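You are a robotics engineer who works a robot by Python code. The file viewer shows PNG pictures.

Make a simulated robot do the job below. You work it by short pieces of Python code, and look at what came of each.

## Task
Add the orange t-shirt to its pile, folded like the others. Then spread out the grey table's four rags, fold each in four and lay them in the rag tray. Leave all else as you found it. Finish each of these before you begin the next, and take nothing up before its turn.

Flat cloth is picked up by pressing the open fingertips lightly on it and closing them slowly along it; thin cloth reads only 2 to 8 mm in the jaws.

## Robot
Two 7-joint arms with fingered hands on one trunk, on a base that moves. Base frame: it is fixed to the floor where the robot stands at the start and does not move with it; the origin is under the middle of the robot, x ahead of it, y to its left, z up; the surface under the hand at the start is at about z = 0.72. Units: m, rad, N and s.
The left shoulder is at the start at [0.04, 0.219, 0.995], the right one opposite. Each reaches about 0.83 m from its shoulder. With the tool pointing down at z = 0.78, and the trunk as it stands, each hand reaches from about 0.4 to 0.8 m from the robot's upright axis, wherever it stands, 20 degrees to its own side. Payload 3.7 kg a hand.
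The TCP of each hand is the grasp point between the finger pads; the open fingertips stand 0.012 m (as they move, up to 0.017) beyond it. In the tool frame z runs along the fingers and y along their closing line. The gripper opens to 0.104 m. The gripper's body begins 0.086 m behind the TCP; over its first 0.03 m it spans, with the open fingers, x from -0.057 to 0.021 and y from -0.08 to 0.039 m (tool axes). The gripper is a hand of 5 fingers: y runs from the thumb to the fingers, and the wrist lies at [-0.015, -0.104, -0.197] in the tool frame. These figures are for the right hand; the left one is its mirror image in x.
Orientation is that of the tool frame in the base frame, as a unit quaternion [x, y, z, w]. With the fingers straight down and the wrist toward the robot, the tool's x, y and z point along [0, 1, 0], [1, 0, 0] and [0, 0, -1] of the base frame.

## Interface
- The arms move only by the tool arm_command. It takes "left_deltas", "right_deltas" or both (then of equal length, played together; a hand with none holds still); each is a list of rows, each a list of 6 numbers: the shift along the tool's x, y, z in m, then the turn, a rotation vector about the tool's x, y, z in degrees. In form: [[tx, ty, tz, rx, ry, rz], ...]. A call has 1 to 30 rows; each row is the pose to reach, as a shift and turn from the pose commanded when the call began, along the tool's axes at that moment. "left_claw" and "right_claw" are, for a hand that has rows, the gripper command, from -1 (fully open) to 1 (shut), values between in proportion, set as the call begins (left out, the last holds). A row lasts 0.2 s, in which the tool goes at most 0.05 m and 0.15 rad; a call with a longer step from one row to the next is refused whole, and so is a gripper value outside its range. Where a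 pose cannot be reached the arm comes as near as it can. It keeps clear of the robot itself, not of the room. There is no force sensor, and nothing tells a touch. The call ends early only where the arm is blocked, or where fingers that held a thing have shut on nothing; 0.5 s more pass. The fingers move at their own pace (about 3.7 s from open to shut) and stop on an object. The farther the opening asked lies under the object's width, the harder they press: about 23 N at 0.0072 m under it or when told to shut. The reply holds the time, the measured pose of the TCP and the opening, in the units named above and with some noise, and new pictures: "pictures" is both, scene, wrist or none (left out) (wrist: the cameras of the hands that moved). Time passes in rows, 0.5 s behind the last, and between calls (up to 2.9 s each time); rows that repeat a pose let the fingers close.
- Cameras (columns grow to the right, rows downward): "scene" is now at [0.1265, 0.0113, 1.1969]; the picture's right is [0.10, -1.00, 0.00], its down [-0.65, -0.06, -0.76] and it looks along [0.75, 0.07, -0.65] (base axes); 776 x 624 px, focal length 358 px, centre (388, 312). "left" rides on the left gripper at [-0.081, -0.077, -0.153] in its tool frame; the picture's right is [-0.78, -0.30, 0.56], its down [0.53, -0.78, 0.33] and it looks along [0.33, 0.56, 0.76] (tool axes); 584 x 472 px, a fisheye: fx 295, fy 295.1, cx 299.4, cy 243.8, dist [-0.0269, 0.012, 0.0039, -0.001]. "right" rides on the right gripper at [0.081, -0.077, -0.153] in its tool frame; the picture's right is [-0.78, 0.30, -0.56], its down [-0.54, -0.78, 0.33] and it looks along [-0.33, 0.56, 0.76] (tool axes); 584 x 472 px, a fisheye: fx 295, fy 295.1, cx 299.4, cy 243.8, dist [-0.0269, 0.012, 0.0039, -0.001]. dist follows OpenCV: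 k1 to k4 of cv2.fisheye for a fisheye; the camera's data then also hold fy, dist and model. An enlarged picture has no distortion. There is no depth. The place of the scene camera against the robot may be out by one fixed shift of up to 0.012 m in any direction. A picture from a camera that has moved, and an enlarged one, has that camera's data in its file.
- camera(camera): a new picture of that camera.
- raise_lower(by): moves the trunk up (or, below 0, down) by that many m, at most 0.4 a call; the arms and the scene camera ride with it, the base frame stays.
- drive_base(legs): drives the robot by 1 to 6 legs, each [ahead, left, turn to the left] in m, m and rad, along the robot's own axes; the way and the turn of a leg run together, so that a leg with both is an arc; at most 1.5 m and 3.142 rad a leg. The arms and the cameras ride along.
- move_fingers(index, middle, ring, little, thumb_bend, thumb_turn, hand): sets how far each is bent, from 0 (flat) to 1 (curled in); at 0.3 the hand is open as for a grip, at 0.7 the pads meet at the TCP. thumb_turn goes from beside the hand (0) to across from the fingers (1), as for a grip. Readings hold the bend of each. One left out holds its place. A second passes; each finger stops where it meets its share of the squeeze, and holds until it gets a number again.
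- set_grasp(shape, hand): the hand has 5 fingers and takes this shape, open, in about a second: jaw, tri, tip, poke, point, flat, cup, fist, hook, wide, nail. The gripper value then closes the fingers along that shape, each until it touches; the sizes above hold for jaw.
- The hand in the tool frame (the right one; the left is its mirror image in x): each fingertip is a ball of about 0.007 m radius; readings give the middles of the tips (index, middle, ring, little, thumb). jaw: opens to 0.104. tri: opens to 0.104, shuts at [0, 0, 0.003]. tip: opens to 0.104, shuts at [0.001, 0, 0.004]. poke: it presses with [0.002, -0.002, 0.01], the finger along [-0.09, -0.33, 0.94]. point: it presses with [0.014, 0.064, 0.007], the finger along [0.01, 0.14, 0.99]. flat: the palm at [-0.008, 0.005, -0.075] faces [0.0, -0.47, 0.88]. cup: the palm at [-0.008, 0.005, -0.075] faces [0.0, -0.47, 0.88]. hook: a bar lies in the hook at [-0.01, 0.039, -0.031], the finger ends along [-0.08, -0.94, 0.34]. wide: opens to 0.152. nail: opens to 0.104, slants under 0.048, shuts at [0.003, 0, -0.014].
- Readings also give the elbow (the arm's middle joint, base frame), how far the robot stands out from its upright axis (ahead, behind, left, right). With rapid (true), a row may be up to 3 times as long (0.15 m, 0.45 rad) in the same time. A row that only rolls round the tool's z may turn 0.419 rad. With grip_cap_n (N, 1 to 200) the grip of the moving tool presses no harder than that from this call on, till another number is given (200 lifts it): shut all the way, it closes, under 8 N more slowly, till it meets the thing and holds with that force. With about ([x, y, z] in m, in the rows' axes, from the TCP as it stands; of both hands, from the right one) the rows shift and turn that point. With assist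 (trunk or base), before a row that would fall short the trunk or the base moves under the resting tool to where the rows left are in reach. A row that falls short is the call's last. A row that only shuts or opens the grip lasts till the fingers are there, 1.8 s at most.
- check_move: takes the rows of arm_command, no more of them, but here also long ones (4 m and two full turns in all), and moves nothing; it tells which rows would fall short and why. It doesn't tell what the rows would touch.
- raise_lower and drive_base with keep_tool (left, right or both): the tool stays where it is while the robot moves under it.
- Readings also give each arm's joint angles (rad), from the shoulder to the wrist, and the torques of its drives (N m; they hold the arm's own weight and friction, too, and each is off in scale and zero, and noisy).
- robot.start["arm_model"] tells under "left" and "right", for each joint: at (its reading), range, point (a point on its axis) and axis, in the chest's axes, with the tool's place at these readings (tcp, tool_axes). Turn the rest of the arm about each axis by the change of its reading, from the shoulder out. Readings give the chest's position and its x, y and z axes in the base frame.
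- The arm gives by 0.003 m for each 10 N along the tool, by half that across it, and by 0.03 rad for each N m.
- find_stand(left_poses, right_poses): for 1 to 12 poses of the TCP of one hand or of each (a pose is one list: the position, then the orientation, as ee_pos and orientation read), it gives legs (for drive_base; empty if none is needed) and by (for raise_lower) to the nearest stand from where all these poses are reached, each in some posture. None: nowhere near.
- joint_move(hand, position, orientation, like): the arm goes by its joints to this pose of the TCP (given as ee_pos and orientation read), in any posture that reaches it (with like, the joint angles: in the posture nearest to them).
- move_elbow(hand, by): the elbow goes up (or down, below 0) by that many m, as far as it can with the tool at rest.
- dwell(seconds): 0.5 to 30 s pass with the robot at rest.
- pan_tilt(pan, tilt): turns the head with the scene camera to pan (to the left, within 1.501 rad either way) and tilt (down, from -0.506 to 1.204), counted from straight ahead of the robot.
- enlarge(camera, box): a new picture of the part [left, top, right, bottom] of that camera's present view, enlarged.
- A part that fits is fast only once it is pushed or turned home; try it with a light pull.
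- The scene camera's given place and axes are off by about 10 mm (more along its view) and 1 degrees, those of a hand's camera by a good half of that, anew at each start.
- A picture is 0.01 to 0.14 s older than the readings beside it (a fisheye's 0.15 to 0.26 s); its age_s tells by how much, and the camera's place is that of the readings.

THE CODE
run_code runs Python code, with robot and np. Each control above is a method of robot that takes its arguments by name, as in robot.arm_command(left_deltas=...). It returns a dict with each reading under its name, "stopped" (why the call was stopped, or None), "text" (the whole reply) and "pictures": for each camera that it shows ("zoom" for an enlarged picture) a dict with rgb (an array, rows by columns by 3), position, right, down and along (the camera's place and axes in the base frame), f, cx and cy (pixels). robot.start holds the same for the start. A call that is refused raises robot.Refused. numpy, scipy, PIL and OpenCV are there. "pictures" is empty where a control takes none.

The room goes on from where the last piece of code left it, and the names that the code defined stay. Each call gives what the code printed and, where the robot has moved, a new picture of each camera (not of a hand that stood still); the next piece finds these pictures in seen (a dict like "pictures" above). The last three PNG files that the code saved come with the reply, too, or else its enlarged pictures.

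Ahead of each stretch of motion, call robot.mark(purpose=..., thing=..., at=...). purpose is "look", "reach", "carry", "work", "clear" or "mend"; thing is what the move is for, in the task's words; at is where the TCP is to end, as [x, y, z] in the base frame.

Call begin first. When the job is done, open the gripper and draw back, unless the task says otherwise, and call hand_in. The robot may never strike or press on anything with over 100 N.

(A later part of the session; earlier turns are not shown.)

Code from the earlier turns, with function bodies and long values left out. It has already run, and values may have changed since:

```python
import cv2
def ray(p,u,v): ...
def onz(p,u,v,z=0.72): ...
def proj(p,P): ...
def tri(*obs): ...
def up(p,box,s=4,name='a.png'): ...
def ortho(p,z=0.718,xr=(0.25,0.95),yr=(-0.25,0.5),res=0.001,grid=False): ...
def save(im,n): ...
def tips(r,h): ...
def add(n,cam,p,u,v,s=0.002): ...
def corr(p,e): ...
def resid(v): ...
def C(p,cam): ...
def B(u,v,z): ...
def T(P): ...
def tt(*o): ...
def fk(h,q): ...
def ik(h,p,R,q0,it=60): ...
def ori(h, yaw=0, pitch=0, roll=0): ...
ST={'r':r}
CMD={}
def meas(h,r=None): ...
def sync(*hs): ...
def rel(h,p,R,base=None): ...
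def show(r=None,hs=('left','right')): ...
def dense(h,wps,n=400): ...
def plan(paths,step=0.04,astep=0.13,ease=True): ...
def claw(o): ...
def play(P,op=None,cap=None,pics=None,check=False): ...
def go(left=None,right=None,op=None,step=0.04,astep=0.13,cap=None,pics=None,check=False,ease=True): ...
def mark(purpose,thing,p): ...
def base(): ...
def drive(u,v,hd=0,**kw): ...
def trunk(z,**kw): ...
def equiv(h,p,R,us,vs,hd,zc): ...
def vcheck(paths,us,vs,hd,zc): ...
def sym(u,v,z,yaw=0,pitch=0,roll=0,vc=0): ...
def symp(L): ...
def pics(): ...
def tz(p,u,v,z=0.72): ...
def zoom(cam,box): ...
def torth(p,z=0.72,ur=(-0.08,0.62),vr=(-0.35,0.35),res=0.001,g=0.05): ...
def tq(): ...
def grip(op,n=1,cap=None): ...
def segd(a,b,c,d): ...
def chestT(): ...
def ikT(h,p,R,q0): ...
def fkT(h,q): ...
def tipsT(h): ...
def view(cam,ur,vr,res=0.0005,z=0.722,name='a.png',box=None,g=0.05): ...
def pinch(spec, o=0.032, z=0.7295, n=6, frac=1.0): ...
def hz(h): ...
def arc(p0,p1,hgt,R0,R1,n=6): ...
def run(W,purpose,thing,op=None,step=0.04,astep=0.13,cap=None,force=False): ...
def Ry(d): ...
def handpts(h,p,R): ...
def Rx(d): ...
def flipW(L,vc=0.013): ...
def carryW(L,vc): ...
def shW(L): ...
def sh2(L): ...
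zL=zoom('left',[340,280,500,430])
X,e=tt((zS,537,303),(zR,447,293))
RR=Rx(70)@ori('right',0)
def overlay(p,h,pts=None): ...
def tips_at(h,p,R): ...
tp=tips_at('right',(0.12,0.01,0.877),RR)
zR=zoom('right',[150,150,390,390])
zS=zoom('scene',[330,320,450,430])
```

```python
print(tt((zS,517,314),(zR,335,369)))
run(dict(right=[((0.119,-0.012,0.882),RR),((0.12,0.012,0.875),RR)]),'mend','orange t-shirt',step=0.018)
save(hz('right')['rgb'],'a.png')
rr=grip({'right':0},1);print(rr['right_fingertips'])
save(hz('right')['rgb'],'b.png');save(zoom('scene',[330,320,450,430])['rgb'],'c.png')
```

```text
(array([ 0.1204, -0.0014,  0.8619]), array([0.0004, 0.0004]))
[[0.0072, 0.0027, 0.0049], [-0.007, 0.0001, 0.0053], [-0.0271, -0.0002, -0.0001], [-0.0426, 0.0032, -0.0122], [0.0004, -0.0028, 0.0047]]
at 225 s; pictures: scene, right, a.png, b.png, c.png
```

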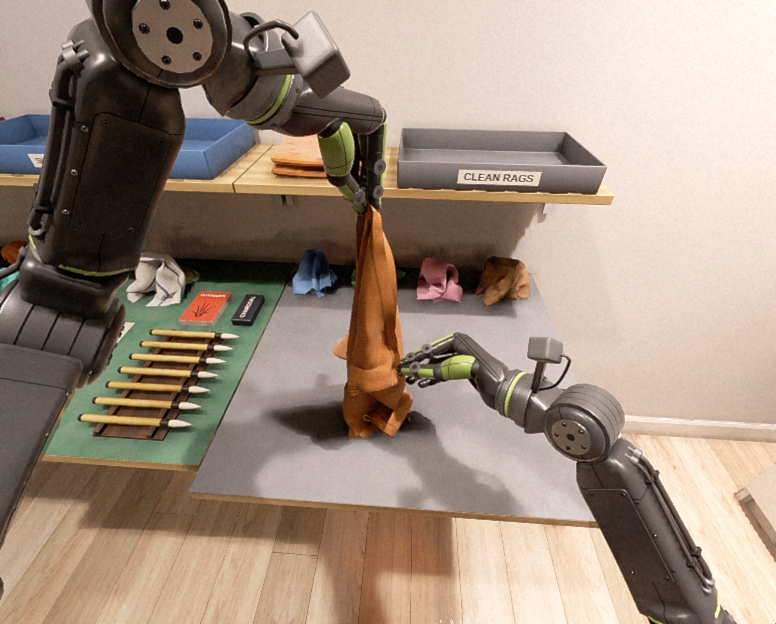

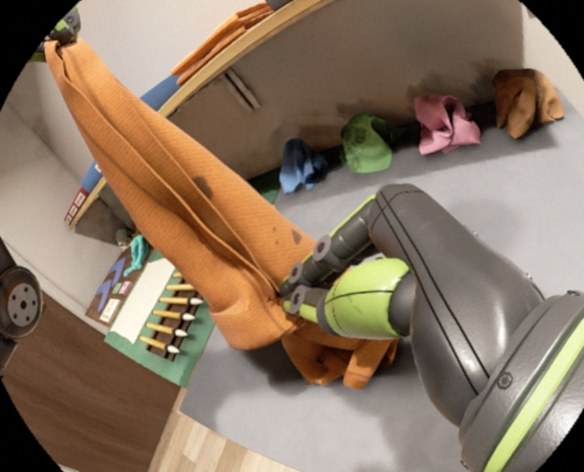

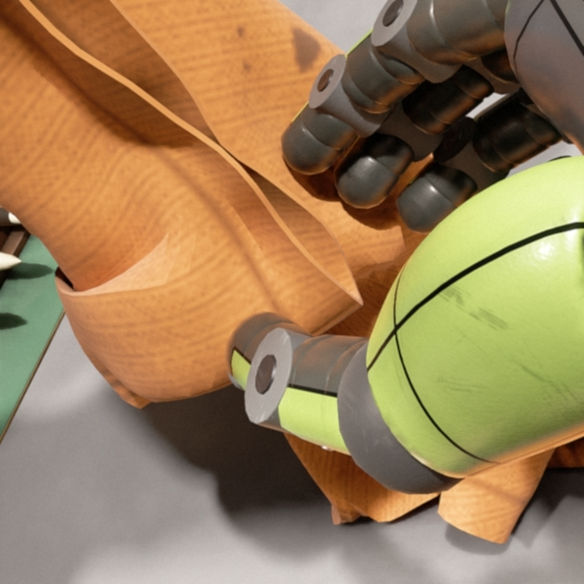

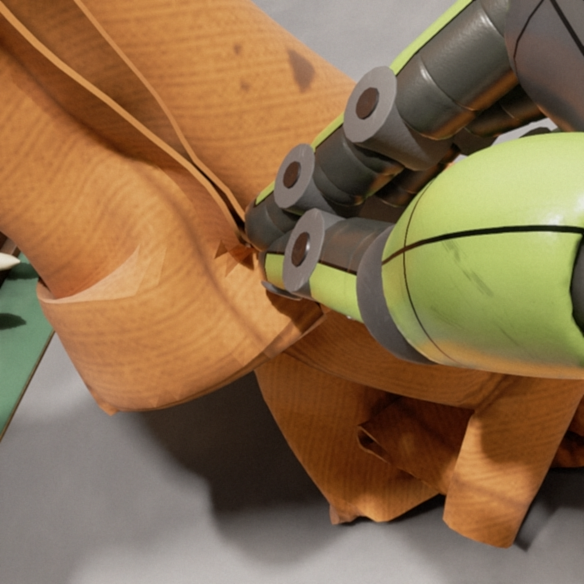

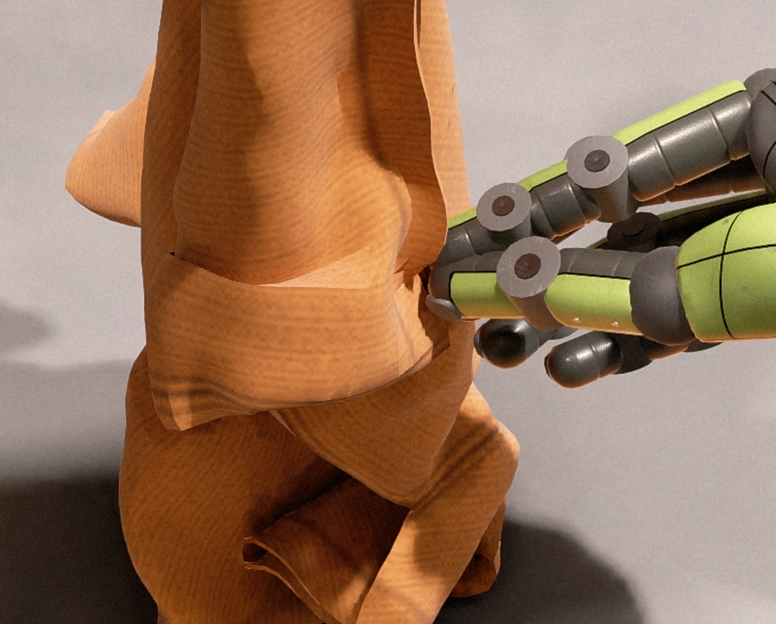

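```python
rr=run(dict(right=[((0.115,-0.028,0.89),RR)]),'mend','orange t-shirt',step=0.018);print(rr['right_fingertips'])
zR=hz('right');zS=zoom('scene',[330,320,450,430])
```

```text
[[0.0062, 0.0044, 0.0055], [-0.0102, 0.0031, 0.0034], [-0.0267, 0.0039, 0.0002], [-0.0436, 0.0058, -0.0124], [-0.0004, -0.0052, 0.0039]]
at 227 s; pictures: scene, right, 390_zoom.png, 391_zoom.png
```

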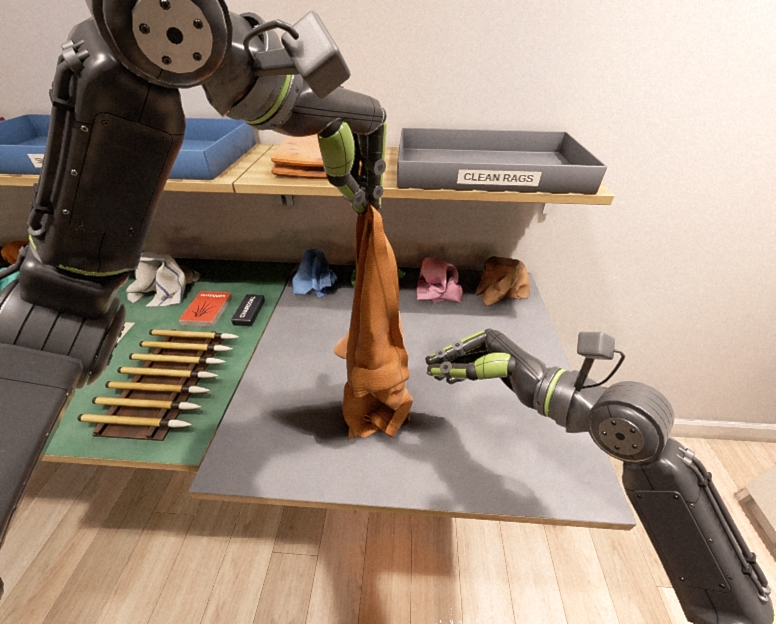

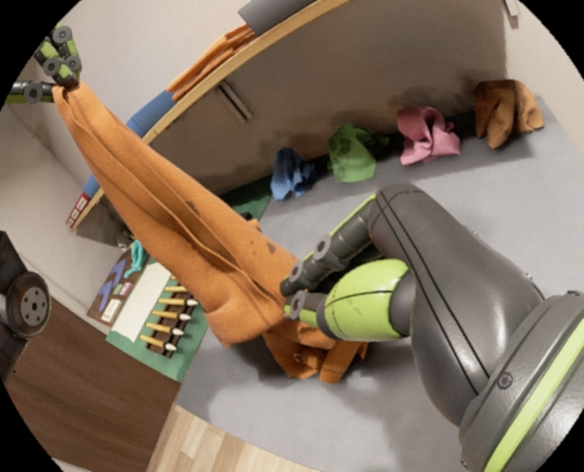

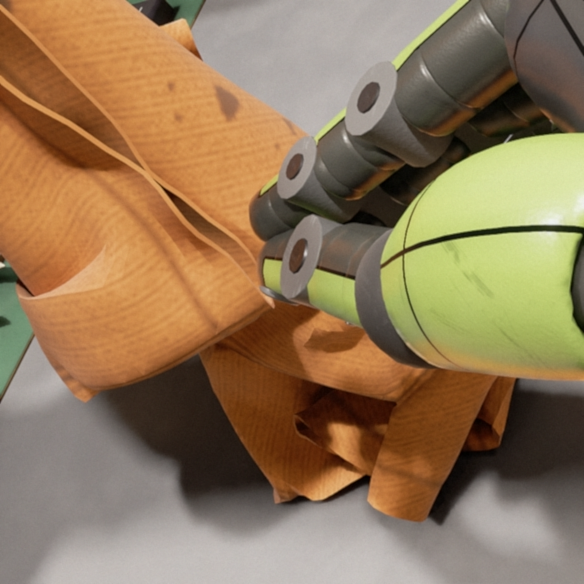

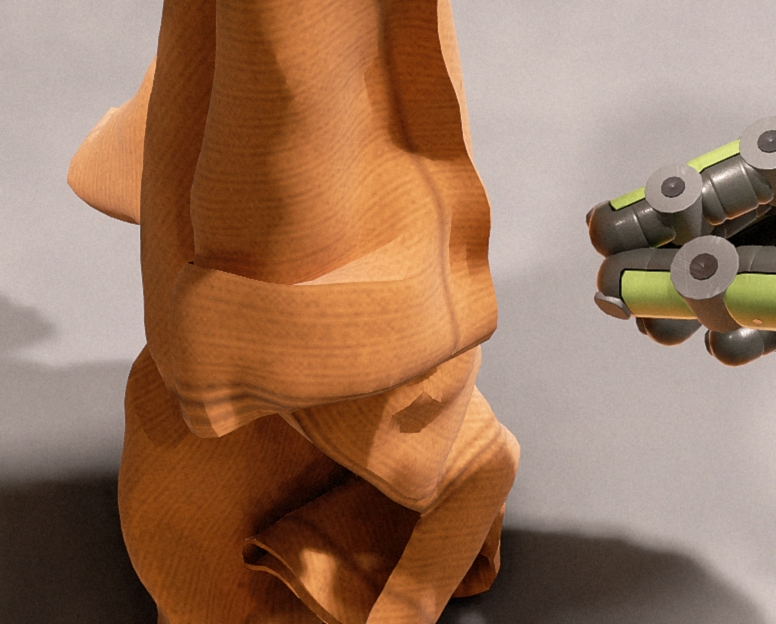

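```python
print(tt((zS,496,333),(zR,274,305)))
mark('mend','orange t-shirt',(0.116,0.03,0.872))
grip({'right':0.028},1)
run(dict(right=[((0.117,0.0,0.88),RR),((0.115,0.031,0.872),RR)]),'mend','orange t-shirt',step=0.018)
a=hz('right')['rgb']
rr=grip({'right':0},2,cap=8);print(rr['right_fingertips'],rr['right_opening'])
save(np.hstack([a,hz('right')['rgb']]),'b.png');save(zoom('scene',[330,320,450,430])['rgb'],'c.png')
```

```text
(array([0.1161, 0.0038, 0.8596]), array([0.0005, 0.0005]))
[[0.0069, 0.0035, 0.0041], [-0.0123, 0.0023, 0.0049], [-0.0275, -0.0009, 0.0008], [-0.0432, 0.0016, -0.0126], [-0.0001, -0.0096, 0.0052]] 0.0
at 232 s; pictures: scene, right, b.png, c.png
```

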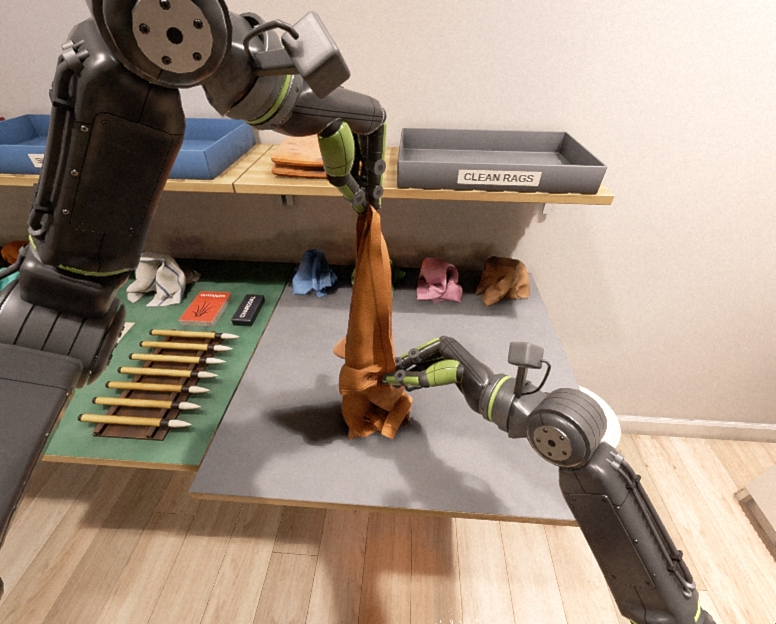

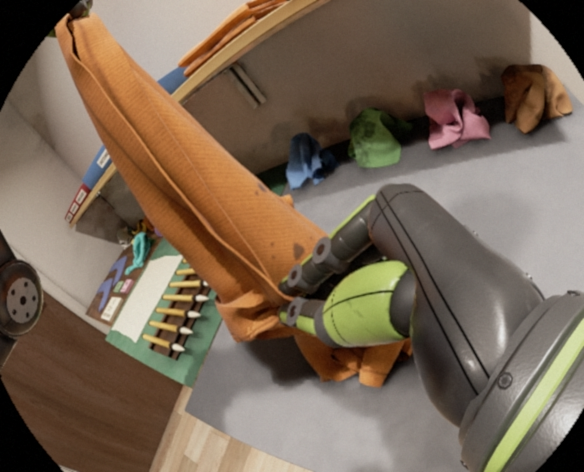

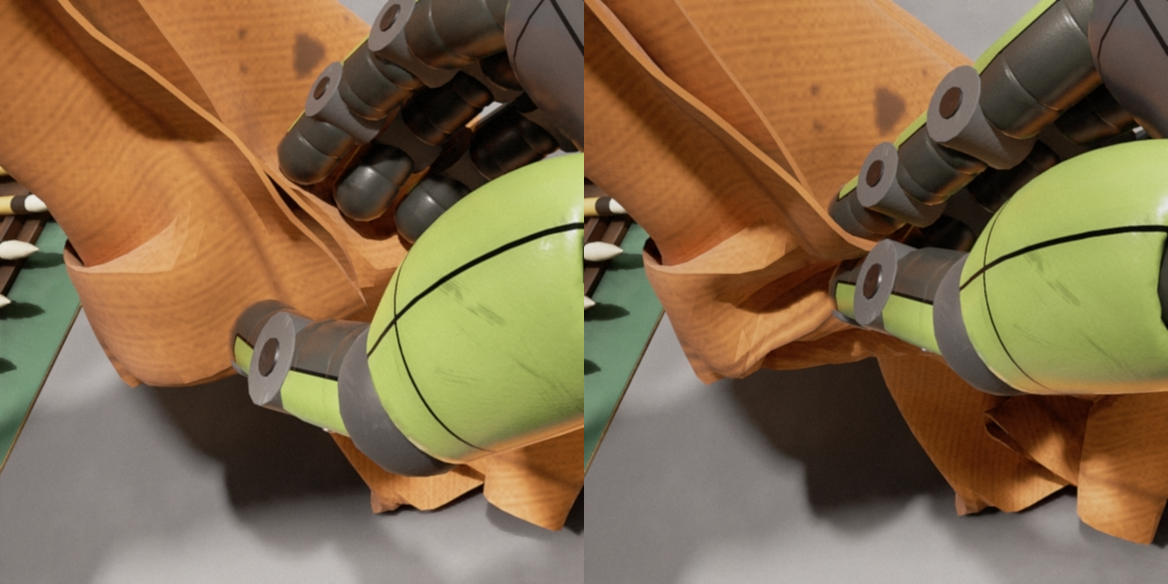

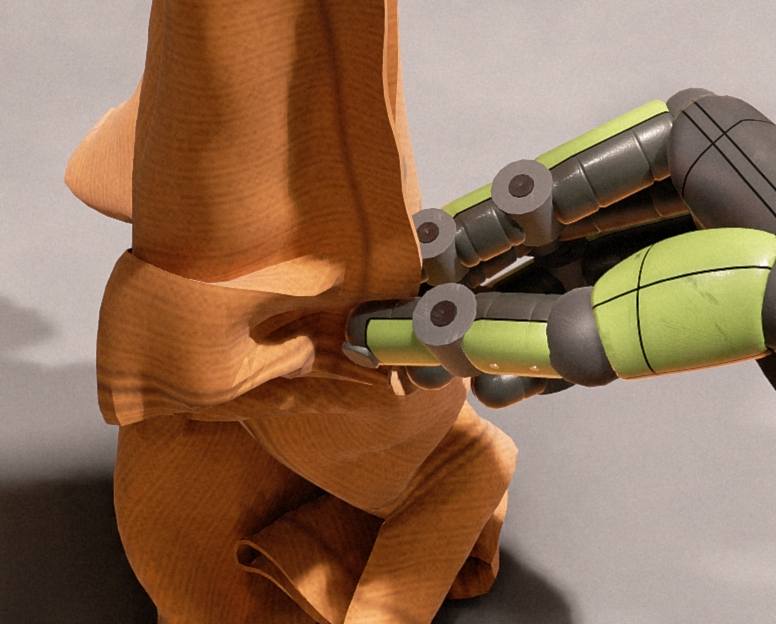

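```python
W=dict(left=[((0.145,0.085,1.105),ori('left',30,15)),((0.12,0.11,1.115),ori('left',25,15)),((0.10,0.122,1.13),ori('left',22,15))],
right=[((0.108,-0.035,0.915),Rx(55)@ori('right',3,4)),((0.10,-0.10,1.01),Rx(28)@ori('right',10,10)),((0.10,-0.122,1.13),ori('right',20,15))])
print([np.linalg.norm(np.array(a[0])-b[0]).round(3) for a,b in zip(W['left'],W['right'])])
run(W,'mend','orange t-shirt',step=0.03)
show();print(ST['r']['right_fingertips'])
```

```text
[np.float64(0.228), np.float64(0.236), np.float64(0.244)]
left p [0.0998 0.1219 1.1294] err [-0.2 -0.1 -0.6] ang 0.1 open 0.0 q [1.738, 0.716, -0.812, 2.059, 1.342, -1.742, 0.862] elb [-0.0427  0.4177  1.105 ]
right p [ 0.1002 -0.1219  1.129 ] err [ 0.2  0.1 -1. ] ang 0.2 open 0.0 q [1.723, 0.7, -0.792, 2.061, 1.316, -1.777, 0.88] elb [-0.0423 -0.4117  1.1031]
t 235.1 stopped None chest [-0.3258  0.0026  1.0499]
[[0.0069, 0.0035, 0.0041], [-0.0119, 0.0008, 0.0045], [-0.0275, -0.0009, 0.0008], [-0.0432, 0.0016, -0.0126], [-0.0006, -0.0105, 0.0047]]
at 235 s; pictures: scene, right, left
```

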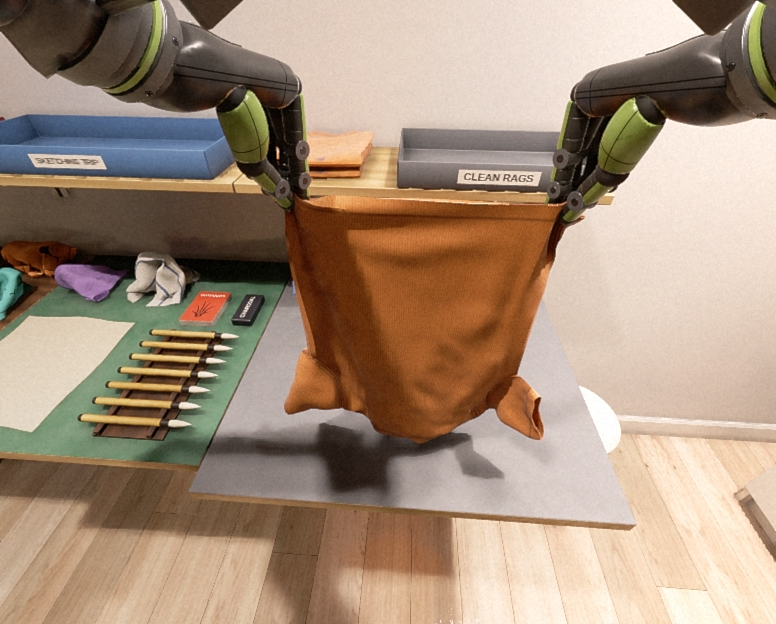

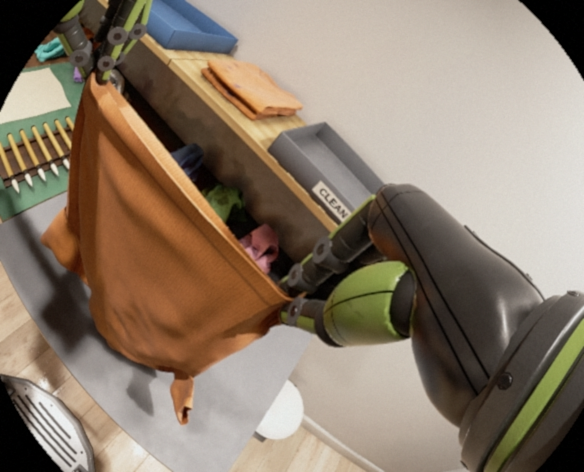

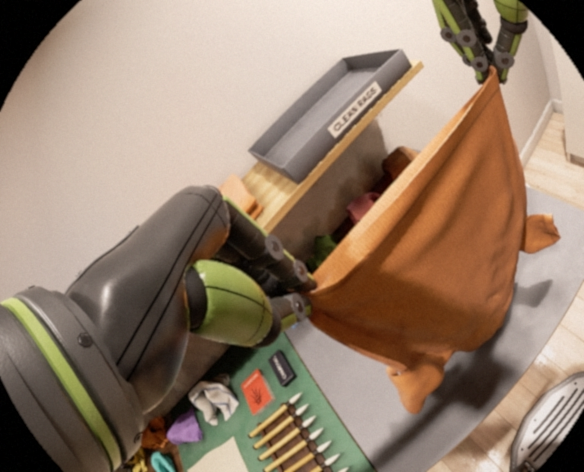

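```python
W=symp([(0.02,.125,1.13,32,5),(-0.038,.127,1.10,40),(-0.033,.127,1.075,39),(0.09,.127,1.03,30),(0.2,.127,.94,20),(0.3,.127,.84,14),(0.385,.127,.75,8)])
run(W,'mend','orange t-shirt',step=0.03)
show()
zz=zoom('scene',[250,280,570,510])
save(torth(zz,0.722,(-0.02,0.5),(-0.3,0.3),0.0007),'a.png');save(zz['rgb'],'b.png');save(np.hstack([hz('left')['rgb'],hz('right')['rgb']]),'c.png')
```

```text
left p [0.3845 0.1259 0.7488] err [-0.5 -1.1 -1.2] ang 0.1 open 0.0 q [1.269, 0.243, -1.223, 0.778, 0.913, -0.944, 0.442] elb [0.014  0.278  0.9638]
right p [ 0.3851 -0.1276  0.7491] err [ 0.1 -0.6 -0.9] ang 0.3 open 0.0 q [1.285, 0.248, -1.271, 0.771, 0.955, -0.92, 0.443] elb [ 0.013  -0.277   0.9678]
t 240.9 stopped None chest [-0.324   0.0027  1.05  ]
at 241 s; pictures: scene, right, left, a.png, b.png, c.png
```

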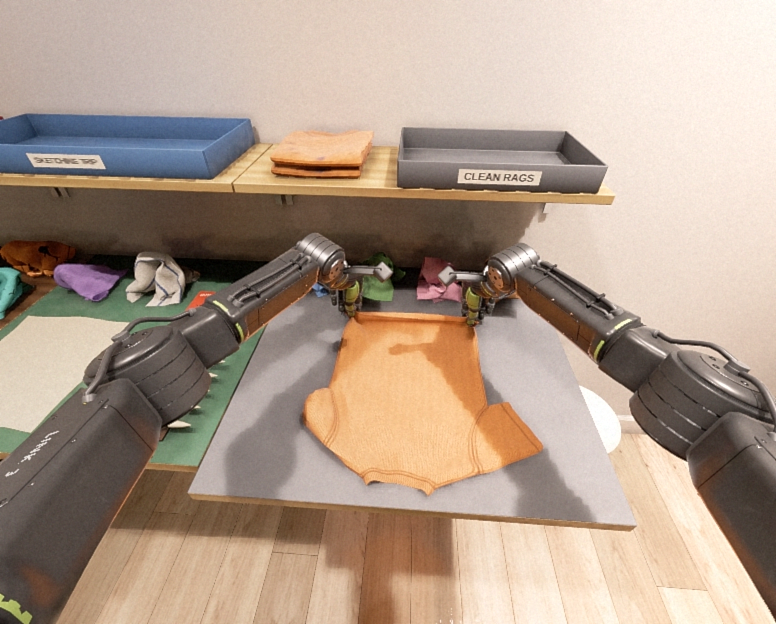

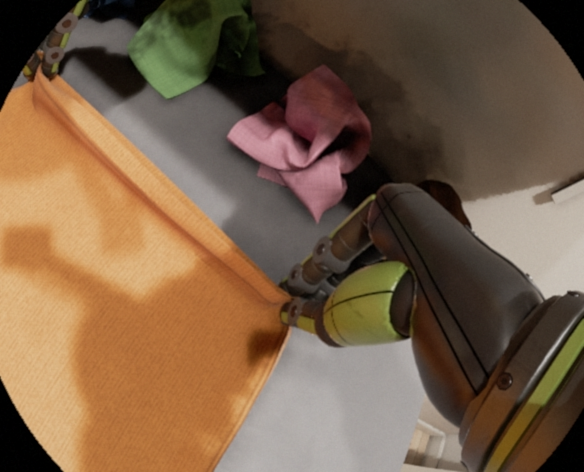

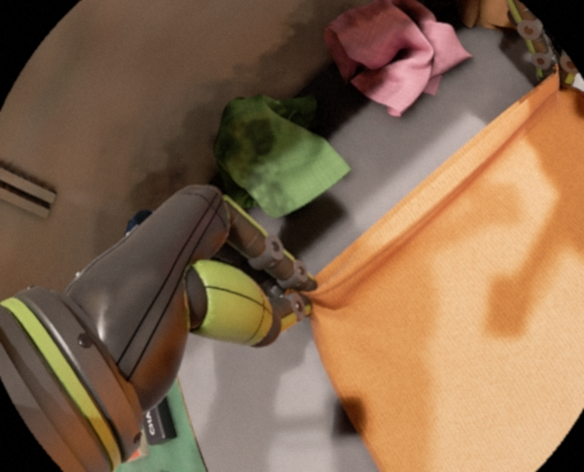

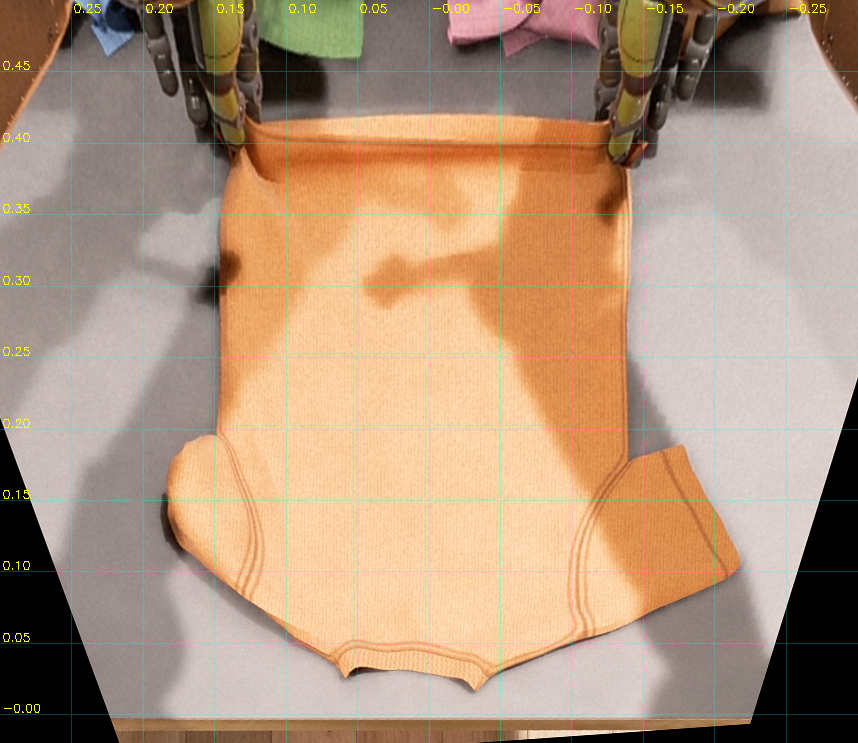

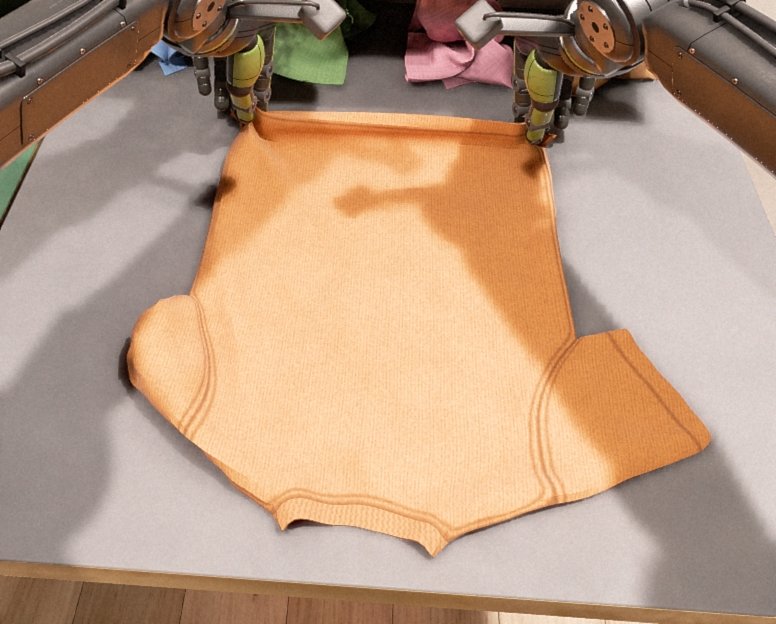

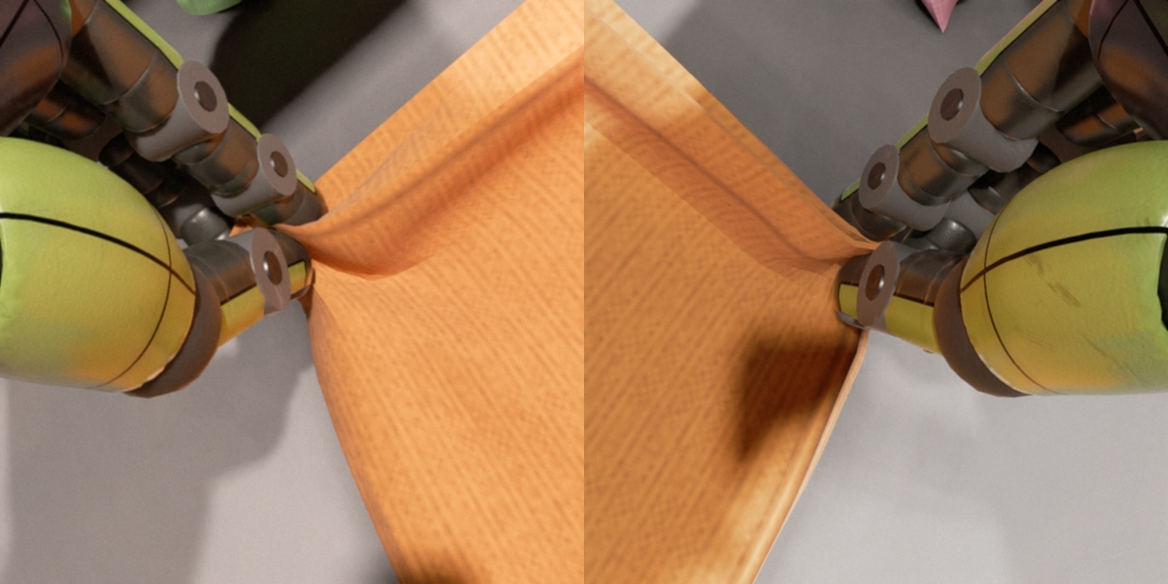

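```python
run(dict(left=[((0.388,0.124,0.743),ori('left',8))],right=[((0.402,-0.132,0.743),ori('right',8))]),'mend','orange t-shirt',step=0.008)
grip({'left':0.04,'right':0.04},1)
run(dict(left=[((0.39,.124,.78),ori('left',10)),((0.12,0.02,0.83),ori('left',45))],right=[((0.402,-.133,.78),ori('right',10)),((0.23,-0.24,0.82),ori('right',45))]),'mend','orange t-shirt',op={'left':0.044,'right':0.032})
zz=zoom('scene',[250,280,570,510]);save(zz['rgb'],'b.png')
mark('mend','orange t-shirt',(0.36,-0.14,0.76))
drive(-0.265,-0.17,22)
show()
view('scene',(0.0,0.47),(-0.26,0.22),0.0007,name='c.png');view('right',(0.0,0.47),(-0.26,0.22),0.0007,name='a.png',box=[0,0,584,472]);
```

```text
base [-0.264 -0.17  22.   ] None
left p [0.1434 0.0122 0.8289] err [0. 0. 0.] ang 0.0 open 0.0432 q [1.213, 0.581, -1.232, 2.009, 1.002, -1.265, 0.581] elb [-0.127   0.2915  0.9608]
right p [ 0.3424 -0.1862  0.8189] err [0. 0. 0.] ang 0.0 open 0.0323 q [1.143, 0.902, -1.04, 1.538, 1.464, -1.114, -0.269] elb [ 0.1232 -0.5067  0.973 ]
t 249.9 stopped None chest [-0.2632 -0.1708  1.0507]
at 250 s; pictures: scene, right, left, b.png, c.png, a.png
```

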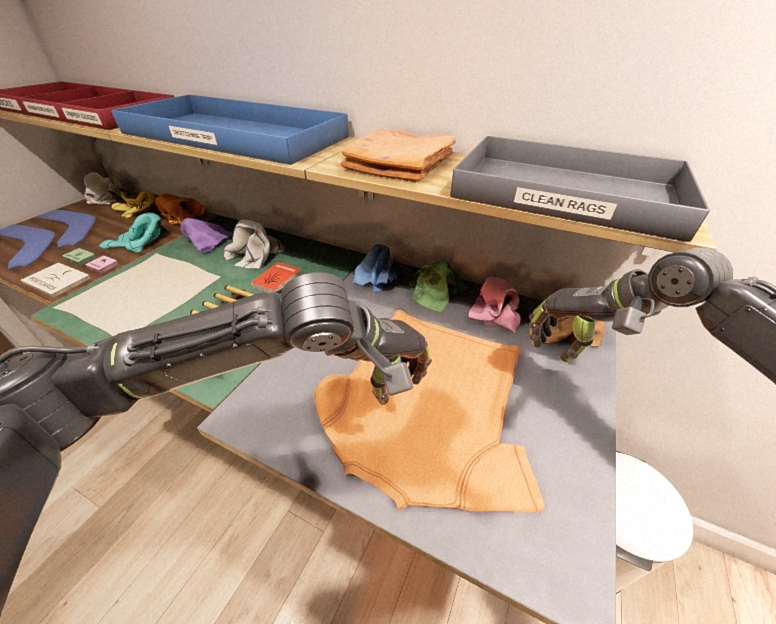

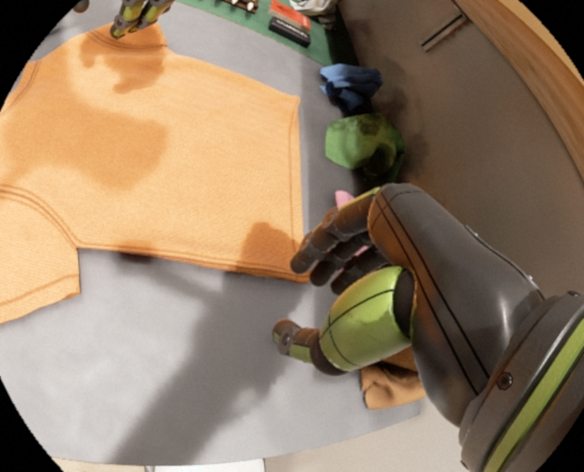

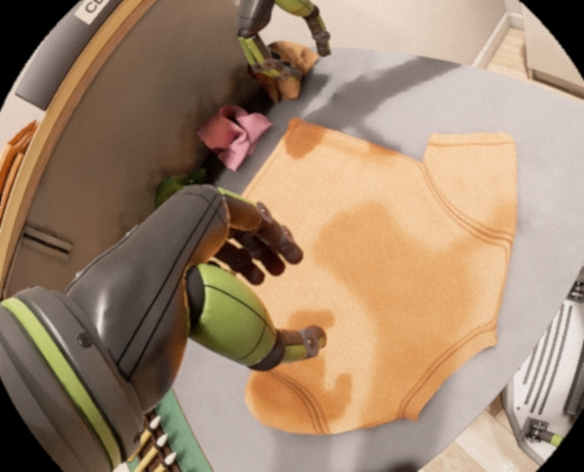

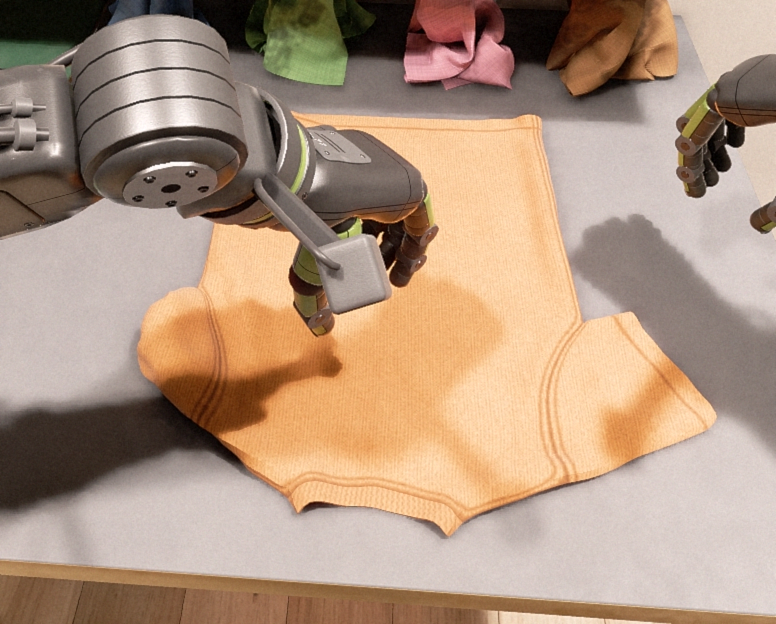

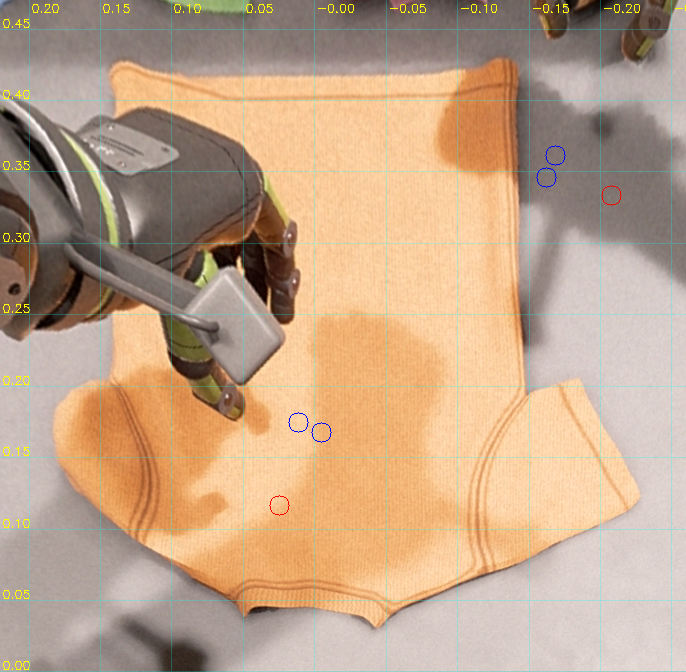

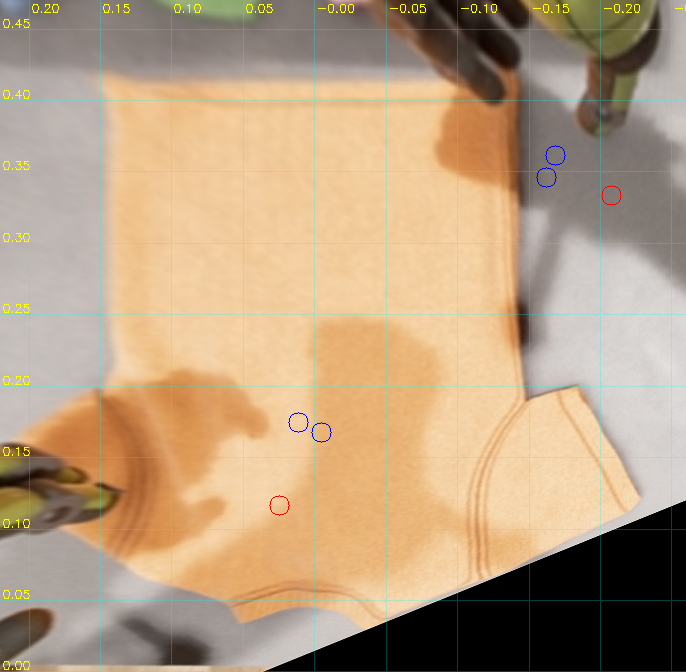

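```python
RL=ori('left',63);RR=ori('right',82)
run(dict(left=[((0.14,-0.17,0.79),ori('left',58)),((0.138,-0.209,0.752),RL)],right=[((0.375,-0.145,0.78),ori('right',78)),((0.383,-0.137,0.752),RR)]),'mend','orange t-shirt',cap=15)
pinch({'right':(0.383,-0.137,RR,1),'left':(0.138,-0.209,RL,-1)},o=0.037,z=0.7288,n=7,frac=0.85)
show()
save(np.hstack([hz('left')['rgb'],hz('right')['rgb']]),'c.png')
```

```text
STOPPED stopped in row 5 (right hand): the arm was blocked; the commanded pose is now the measured one
time: 251.2
left_ee_pos: [0.441, 0.0107, 0.8145]
left_orientation: [0.938, 0.347, -0.001, 0.0]
left_opening: 0.0432
left_shape: jaw
left_bend: [0.53, 0.53, 0.53, 0.53, 0.54, 1.0]
left_fingertips: [[-0.0064, 0.0287, 0.0043], [0.0108, 0.0291, 0.0032], [0.0282, 0.0294, -0.0003], [0.0417, 0.0318, -0.0134], [0.0004, -0.0295, 0.0032]]
left_joint angles: [1.211, 0.305, -1.302, 1.878, 1.063, -1.208, 0.363]
left_joint torques: [14.58, -1.11, 6.52, 1.21, -0.17, 0.7, 0.14]
left_elbow: [0.2661, 0.3599, 0.948]
right_ee_pos: [0.6541, -0.0671, 0.8041]
right_orientation: [0.193, 0.981, -0.002, -0.001]
right_o
right touch err [ 0.6 -0.5  4.2]
left touch err [0.8 0.1 1.7]
right open 0.0 tips [[0.0081, 0.0013, 0.0035], [-0.0114, 0.0017, 0.0045], [-0.0285, -0.0012, -0.0001], [-0.0437, 0.0004, -0.0119], [-0.0003, -0.0041, 0.0044]]
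left open 0.0 tips [[-0.0045, 0.0057, 0.0054], [0.0124, 0.0036, 0.004], [0.0283, -0.0001, 0.0001], [0.0433, 0.0021, -0.0121], [0.0008, -0.0083, 0.0029]]
left p [ 0.1316 -0.196   0.731 ] err [ 0.8 -1.   2.2] ang 0.4 open 0.0 q [1.096, 0.077, -1.443, 1.628, 1.086, -1.035, 0.017] elb [-0.0489  0.1579  0.9079]
right p [ 0.3866 -0.1223  0.733 ] err [ 1.4 -0.9  4.2] ang 0.5 open 0.0 q [1.124, 0.539, -1.035, 0.953, 1.564, -1.107, -0.857] elb [ 0.1475 -0.4011  0.9389]
t 256.0 stopped None chest [-0.2648 -0.1712  1.0506]
at 256 s; pictures: scene, right, left, c.png
```

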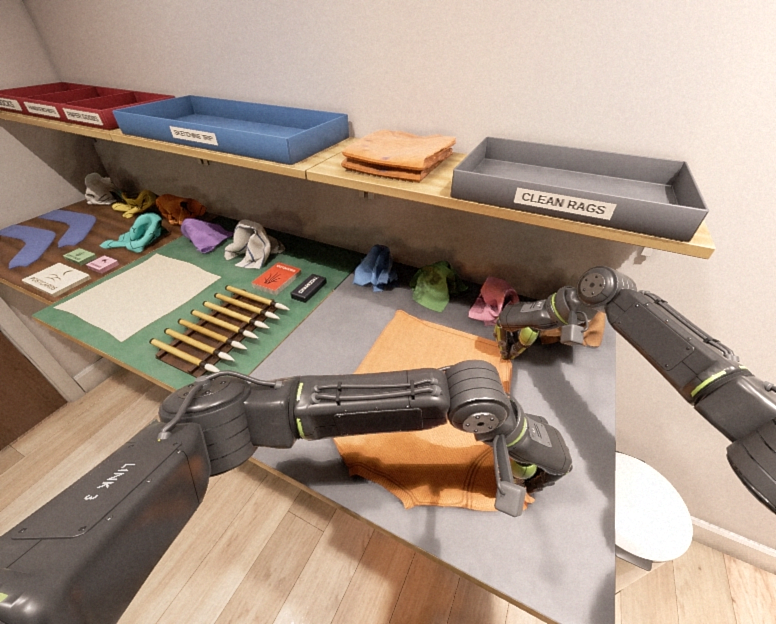

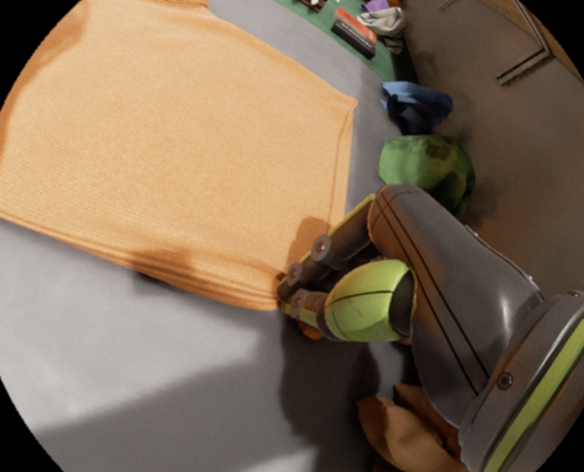

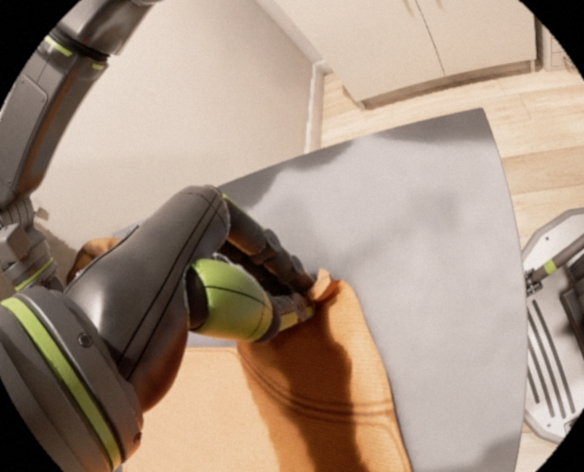

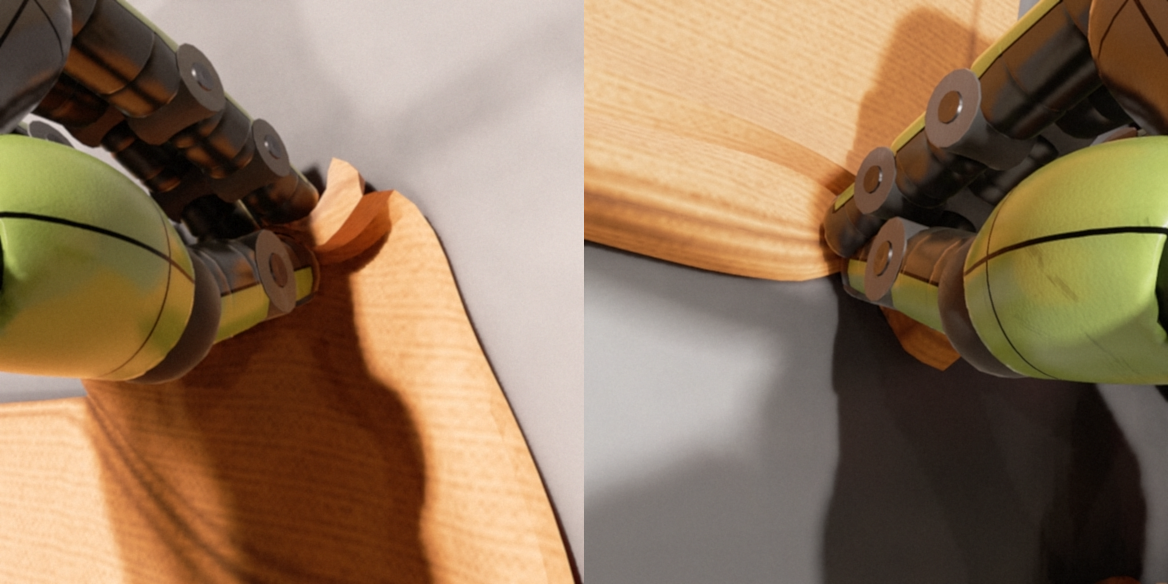

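```python
def boxd(p,lo,hi): return np.linalg.norm(np.maximum(0,np.maximum(np.array(lo)-p,p-np.array(hi))),axis=-1)
def clearance(h,p,R):
    a,w,c=handpts(h,p,R);s=np.array([1 if h=='right' else -1,1,1])
    fl=np.array(p)+R@(s*[-0.015,-0.065,-0.145])
    out={}
    lo,hi=(0.383,-0.325,1.005),(0.65,1.0,1.026)
    out['shelf']=min(boxd(w,lo,hi)-0.062,boxd(fl,lo,hi)-0.045,boxd(c,lo,hi)-0.03,boxd(a,lo,hi).min()-0.005)
    lo,hi=(0.385,-0.293,1.02),(0.595,0.04,1.071)
    out['tray']=min(boxd(w,lo,hi)-0.062,boxd(fl,lo,hi)-0.045,boxd(c,lo,hi)-0.03)
    lo,hi=(0,-0.32,0.69),(0.62,1.0,0.72)
    out['table']=min(boxd(w,lo,hi)-0.062,boxd(fl,lo,hi)-0.045,boxd(c,lo,hi)-0.03)
    out['wall']=0.62-max(a[:,0].max(),w[0]+0.062,c[0]+0.03)
    return out
class Halt(Exception): pass
def safe(P,m=0.008):
    ok=True
    for h in P:
        cl=[clearance(h,*x) for x in P[h]]
        for k in cl[0]:
            d=min(c[k] for c in cl)
            if d<m: print('CLEARANCE',h,k,round(d,3),'row',int(np.argmin([c[k] for c in cl])));ok=False
    return ok
def run(W,purpose,thing,op=None,step=0.04,astep=0.13,cap=None,force=False,m=0.008):
    P=plan(W,step,astep)
    n=len(next(iter(P.values())))
    if not safe(P,m): raise Halt('clearance')
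    rr=robot.check_move(**{h+'_deltas':[rel(h,*x) for x in (P[h] if n<=30 else P[h][(n-1)%2::2])] for h in P})
    if 'every row' not in rr['text'] and not force:
        print('NOT RUN',n,rr['text'].split('fingertips')[0]);raise Halt('reach')
    h='right' if 'right' in P else 'left'
    mark(purpose,thing,P[h][-1][0])
    rr=play(P,op,cap)
    if rr['stopped']: raise Halt('stopped')
    return rr
print(clearance('right',T([0.6541,-0.0671,0.8041]),ori('right',74)))
print(clearance('right',*CMD['right']))
zoom('right',[255,255,345,345]);zoom('scene',[470,310,550,380]);zoom('scene',[440,120,730,270]);
```

```text
{'shelf': np.float64(-0.02528214951614627), 'tray': np.float64(-0.01910196838689198), 'table': np.float64(0.1841000000000001), 'wall': np.float64(0.19248411086814904)}
{'shelf': np.float64(0.017199999999999938), 'tray': np.float64(0.03220000000000006), 'table': np.float64(0.10880000000000005), 'wall': np.float64(0.17180903096198924)}
at 256 s; pictures: 428_zoom.png, 429_zoom.png, 430_zoom.png
```

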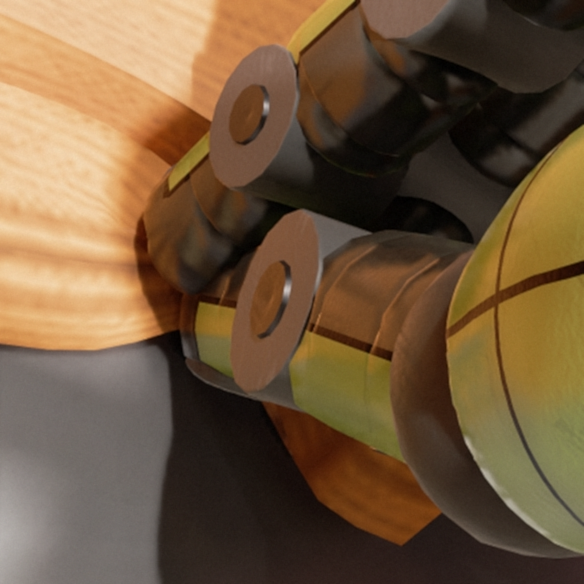

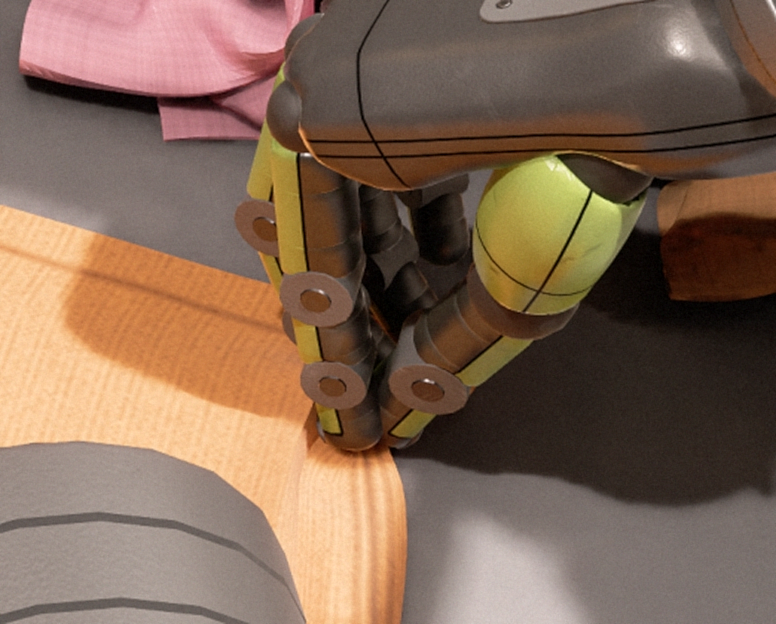

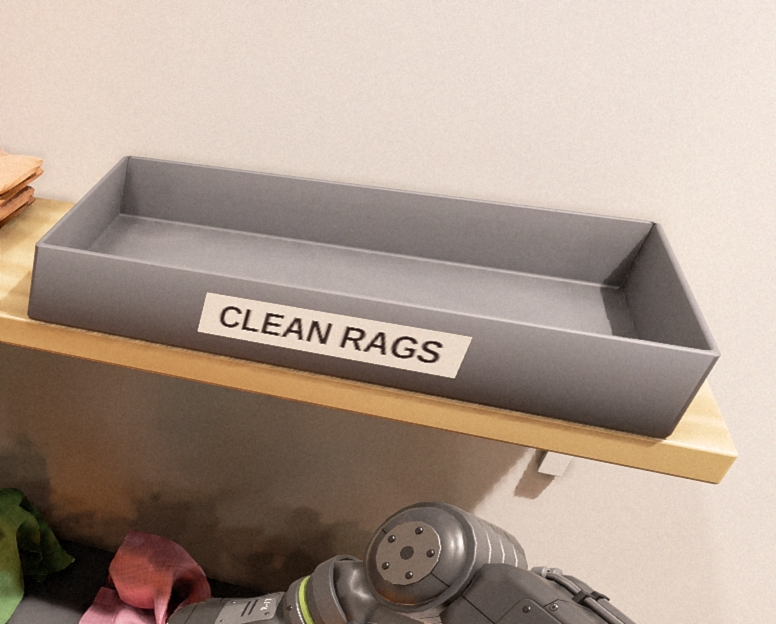

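```python
run(dict(right=[((0.383,-0.128,0.738),RR),((0.38,-0.134,0.745),RR)]),'mend','orange t-shirt',op={'right':0.044},step=0.003,cap=200,m=0.0)
show(hs=['right'])
view('right',(0.25,0.47),(-0.22,0.0),name='a.png');
```

```text
right p [ 0.3813 -0.1355  0.7445] err [ 1.3 -1.5 -0.5] ang 0.3 open 0.0454 q [1.119, 0.597, -1.026, 1.038, 1.562, -1.129, -0.813] elb [ 0.1453 -0.4183  0.942 ]
t 258.1 stopped None chest [-0.2636 -0.1708  1.0505]
at 258 s; pictures: scene, right, a.png
```

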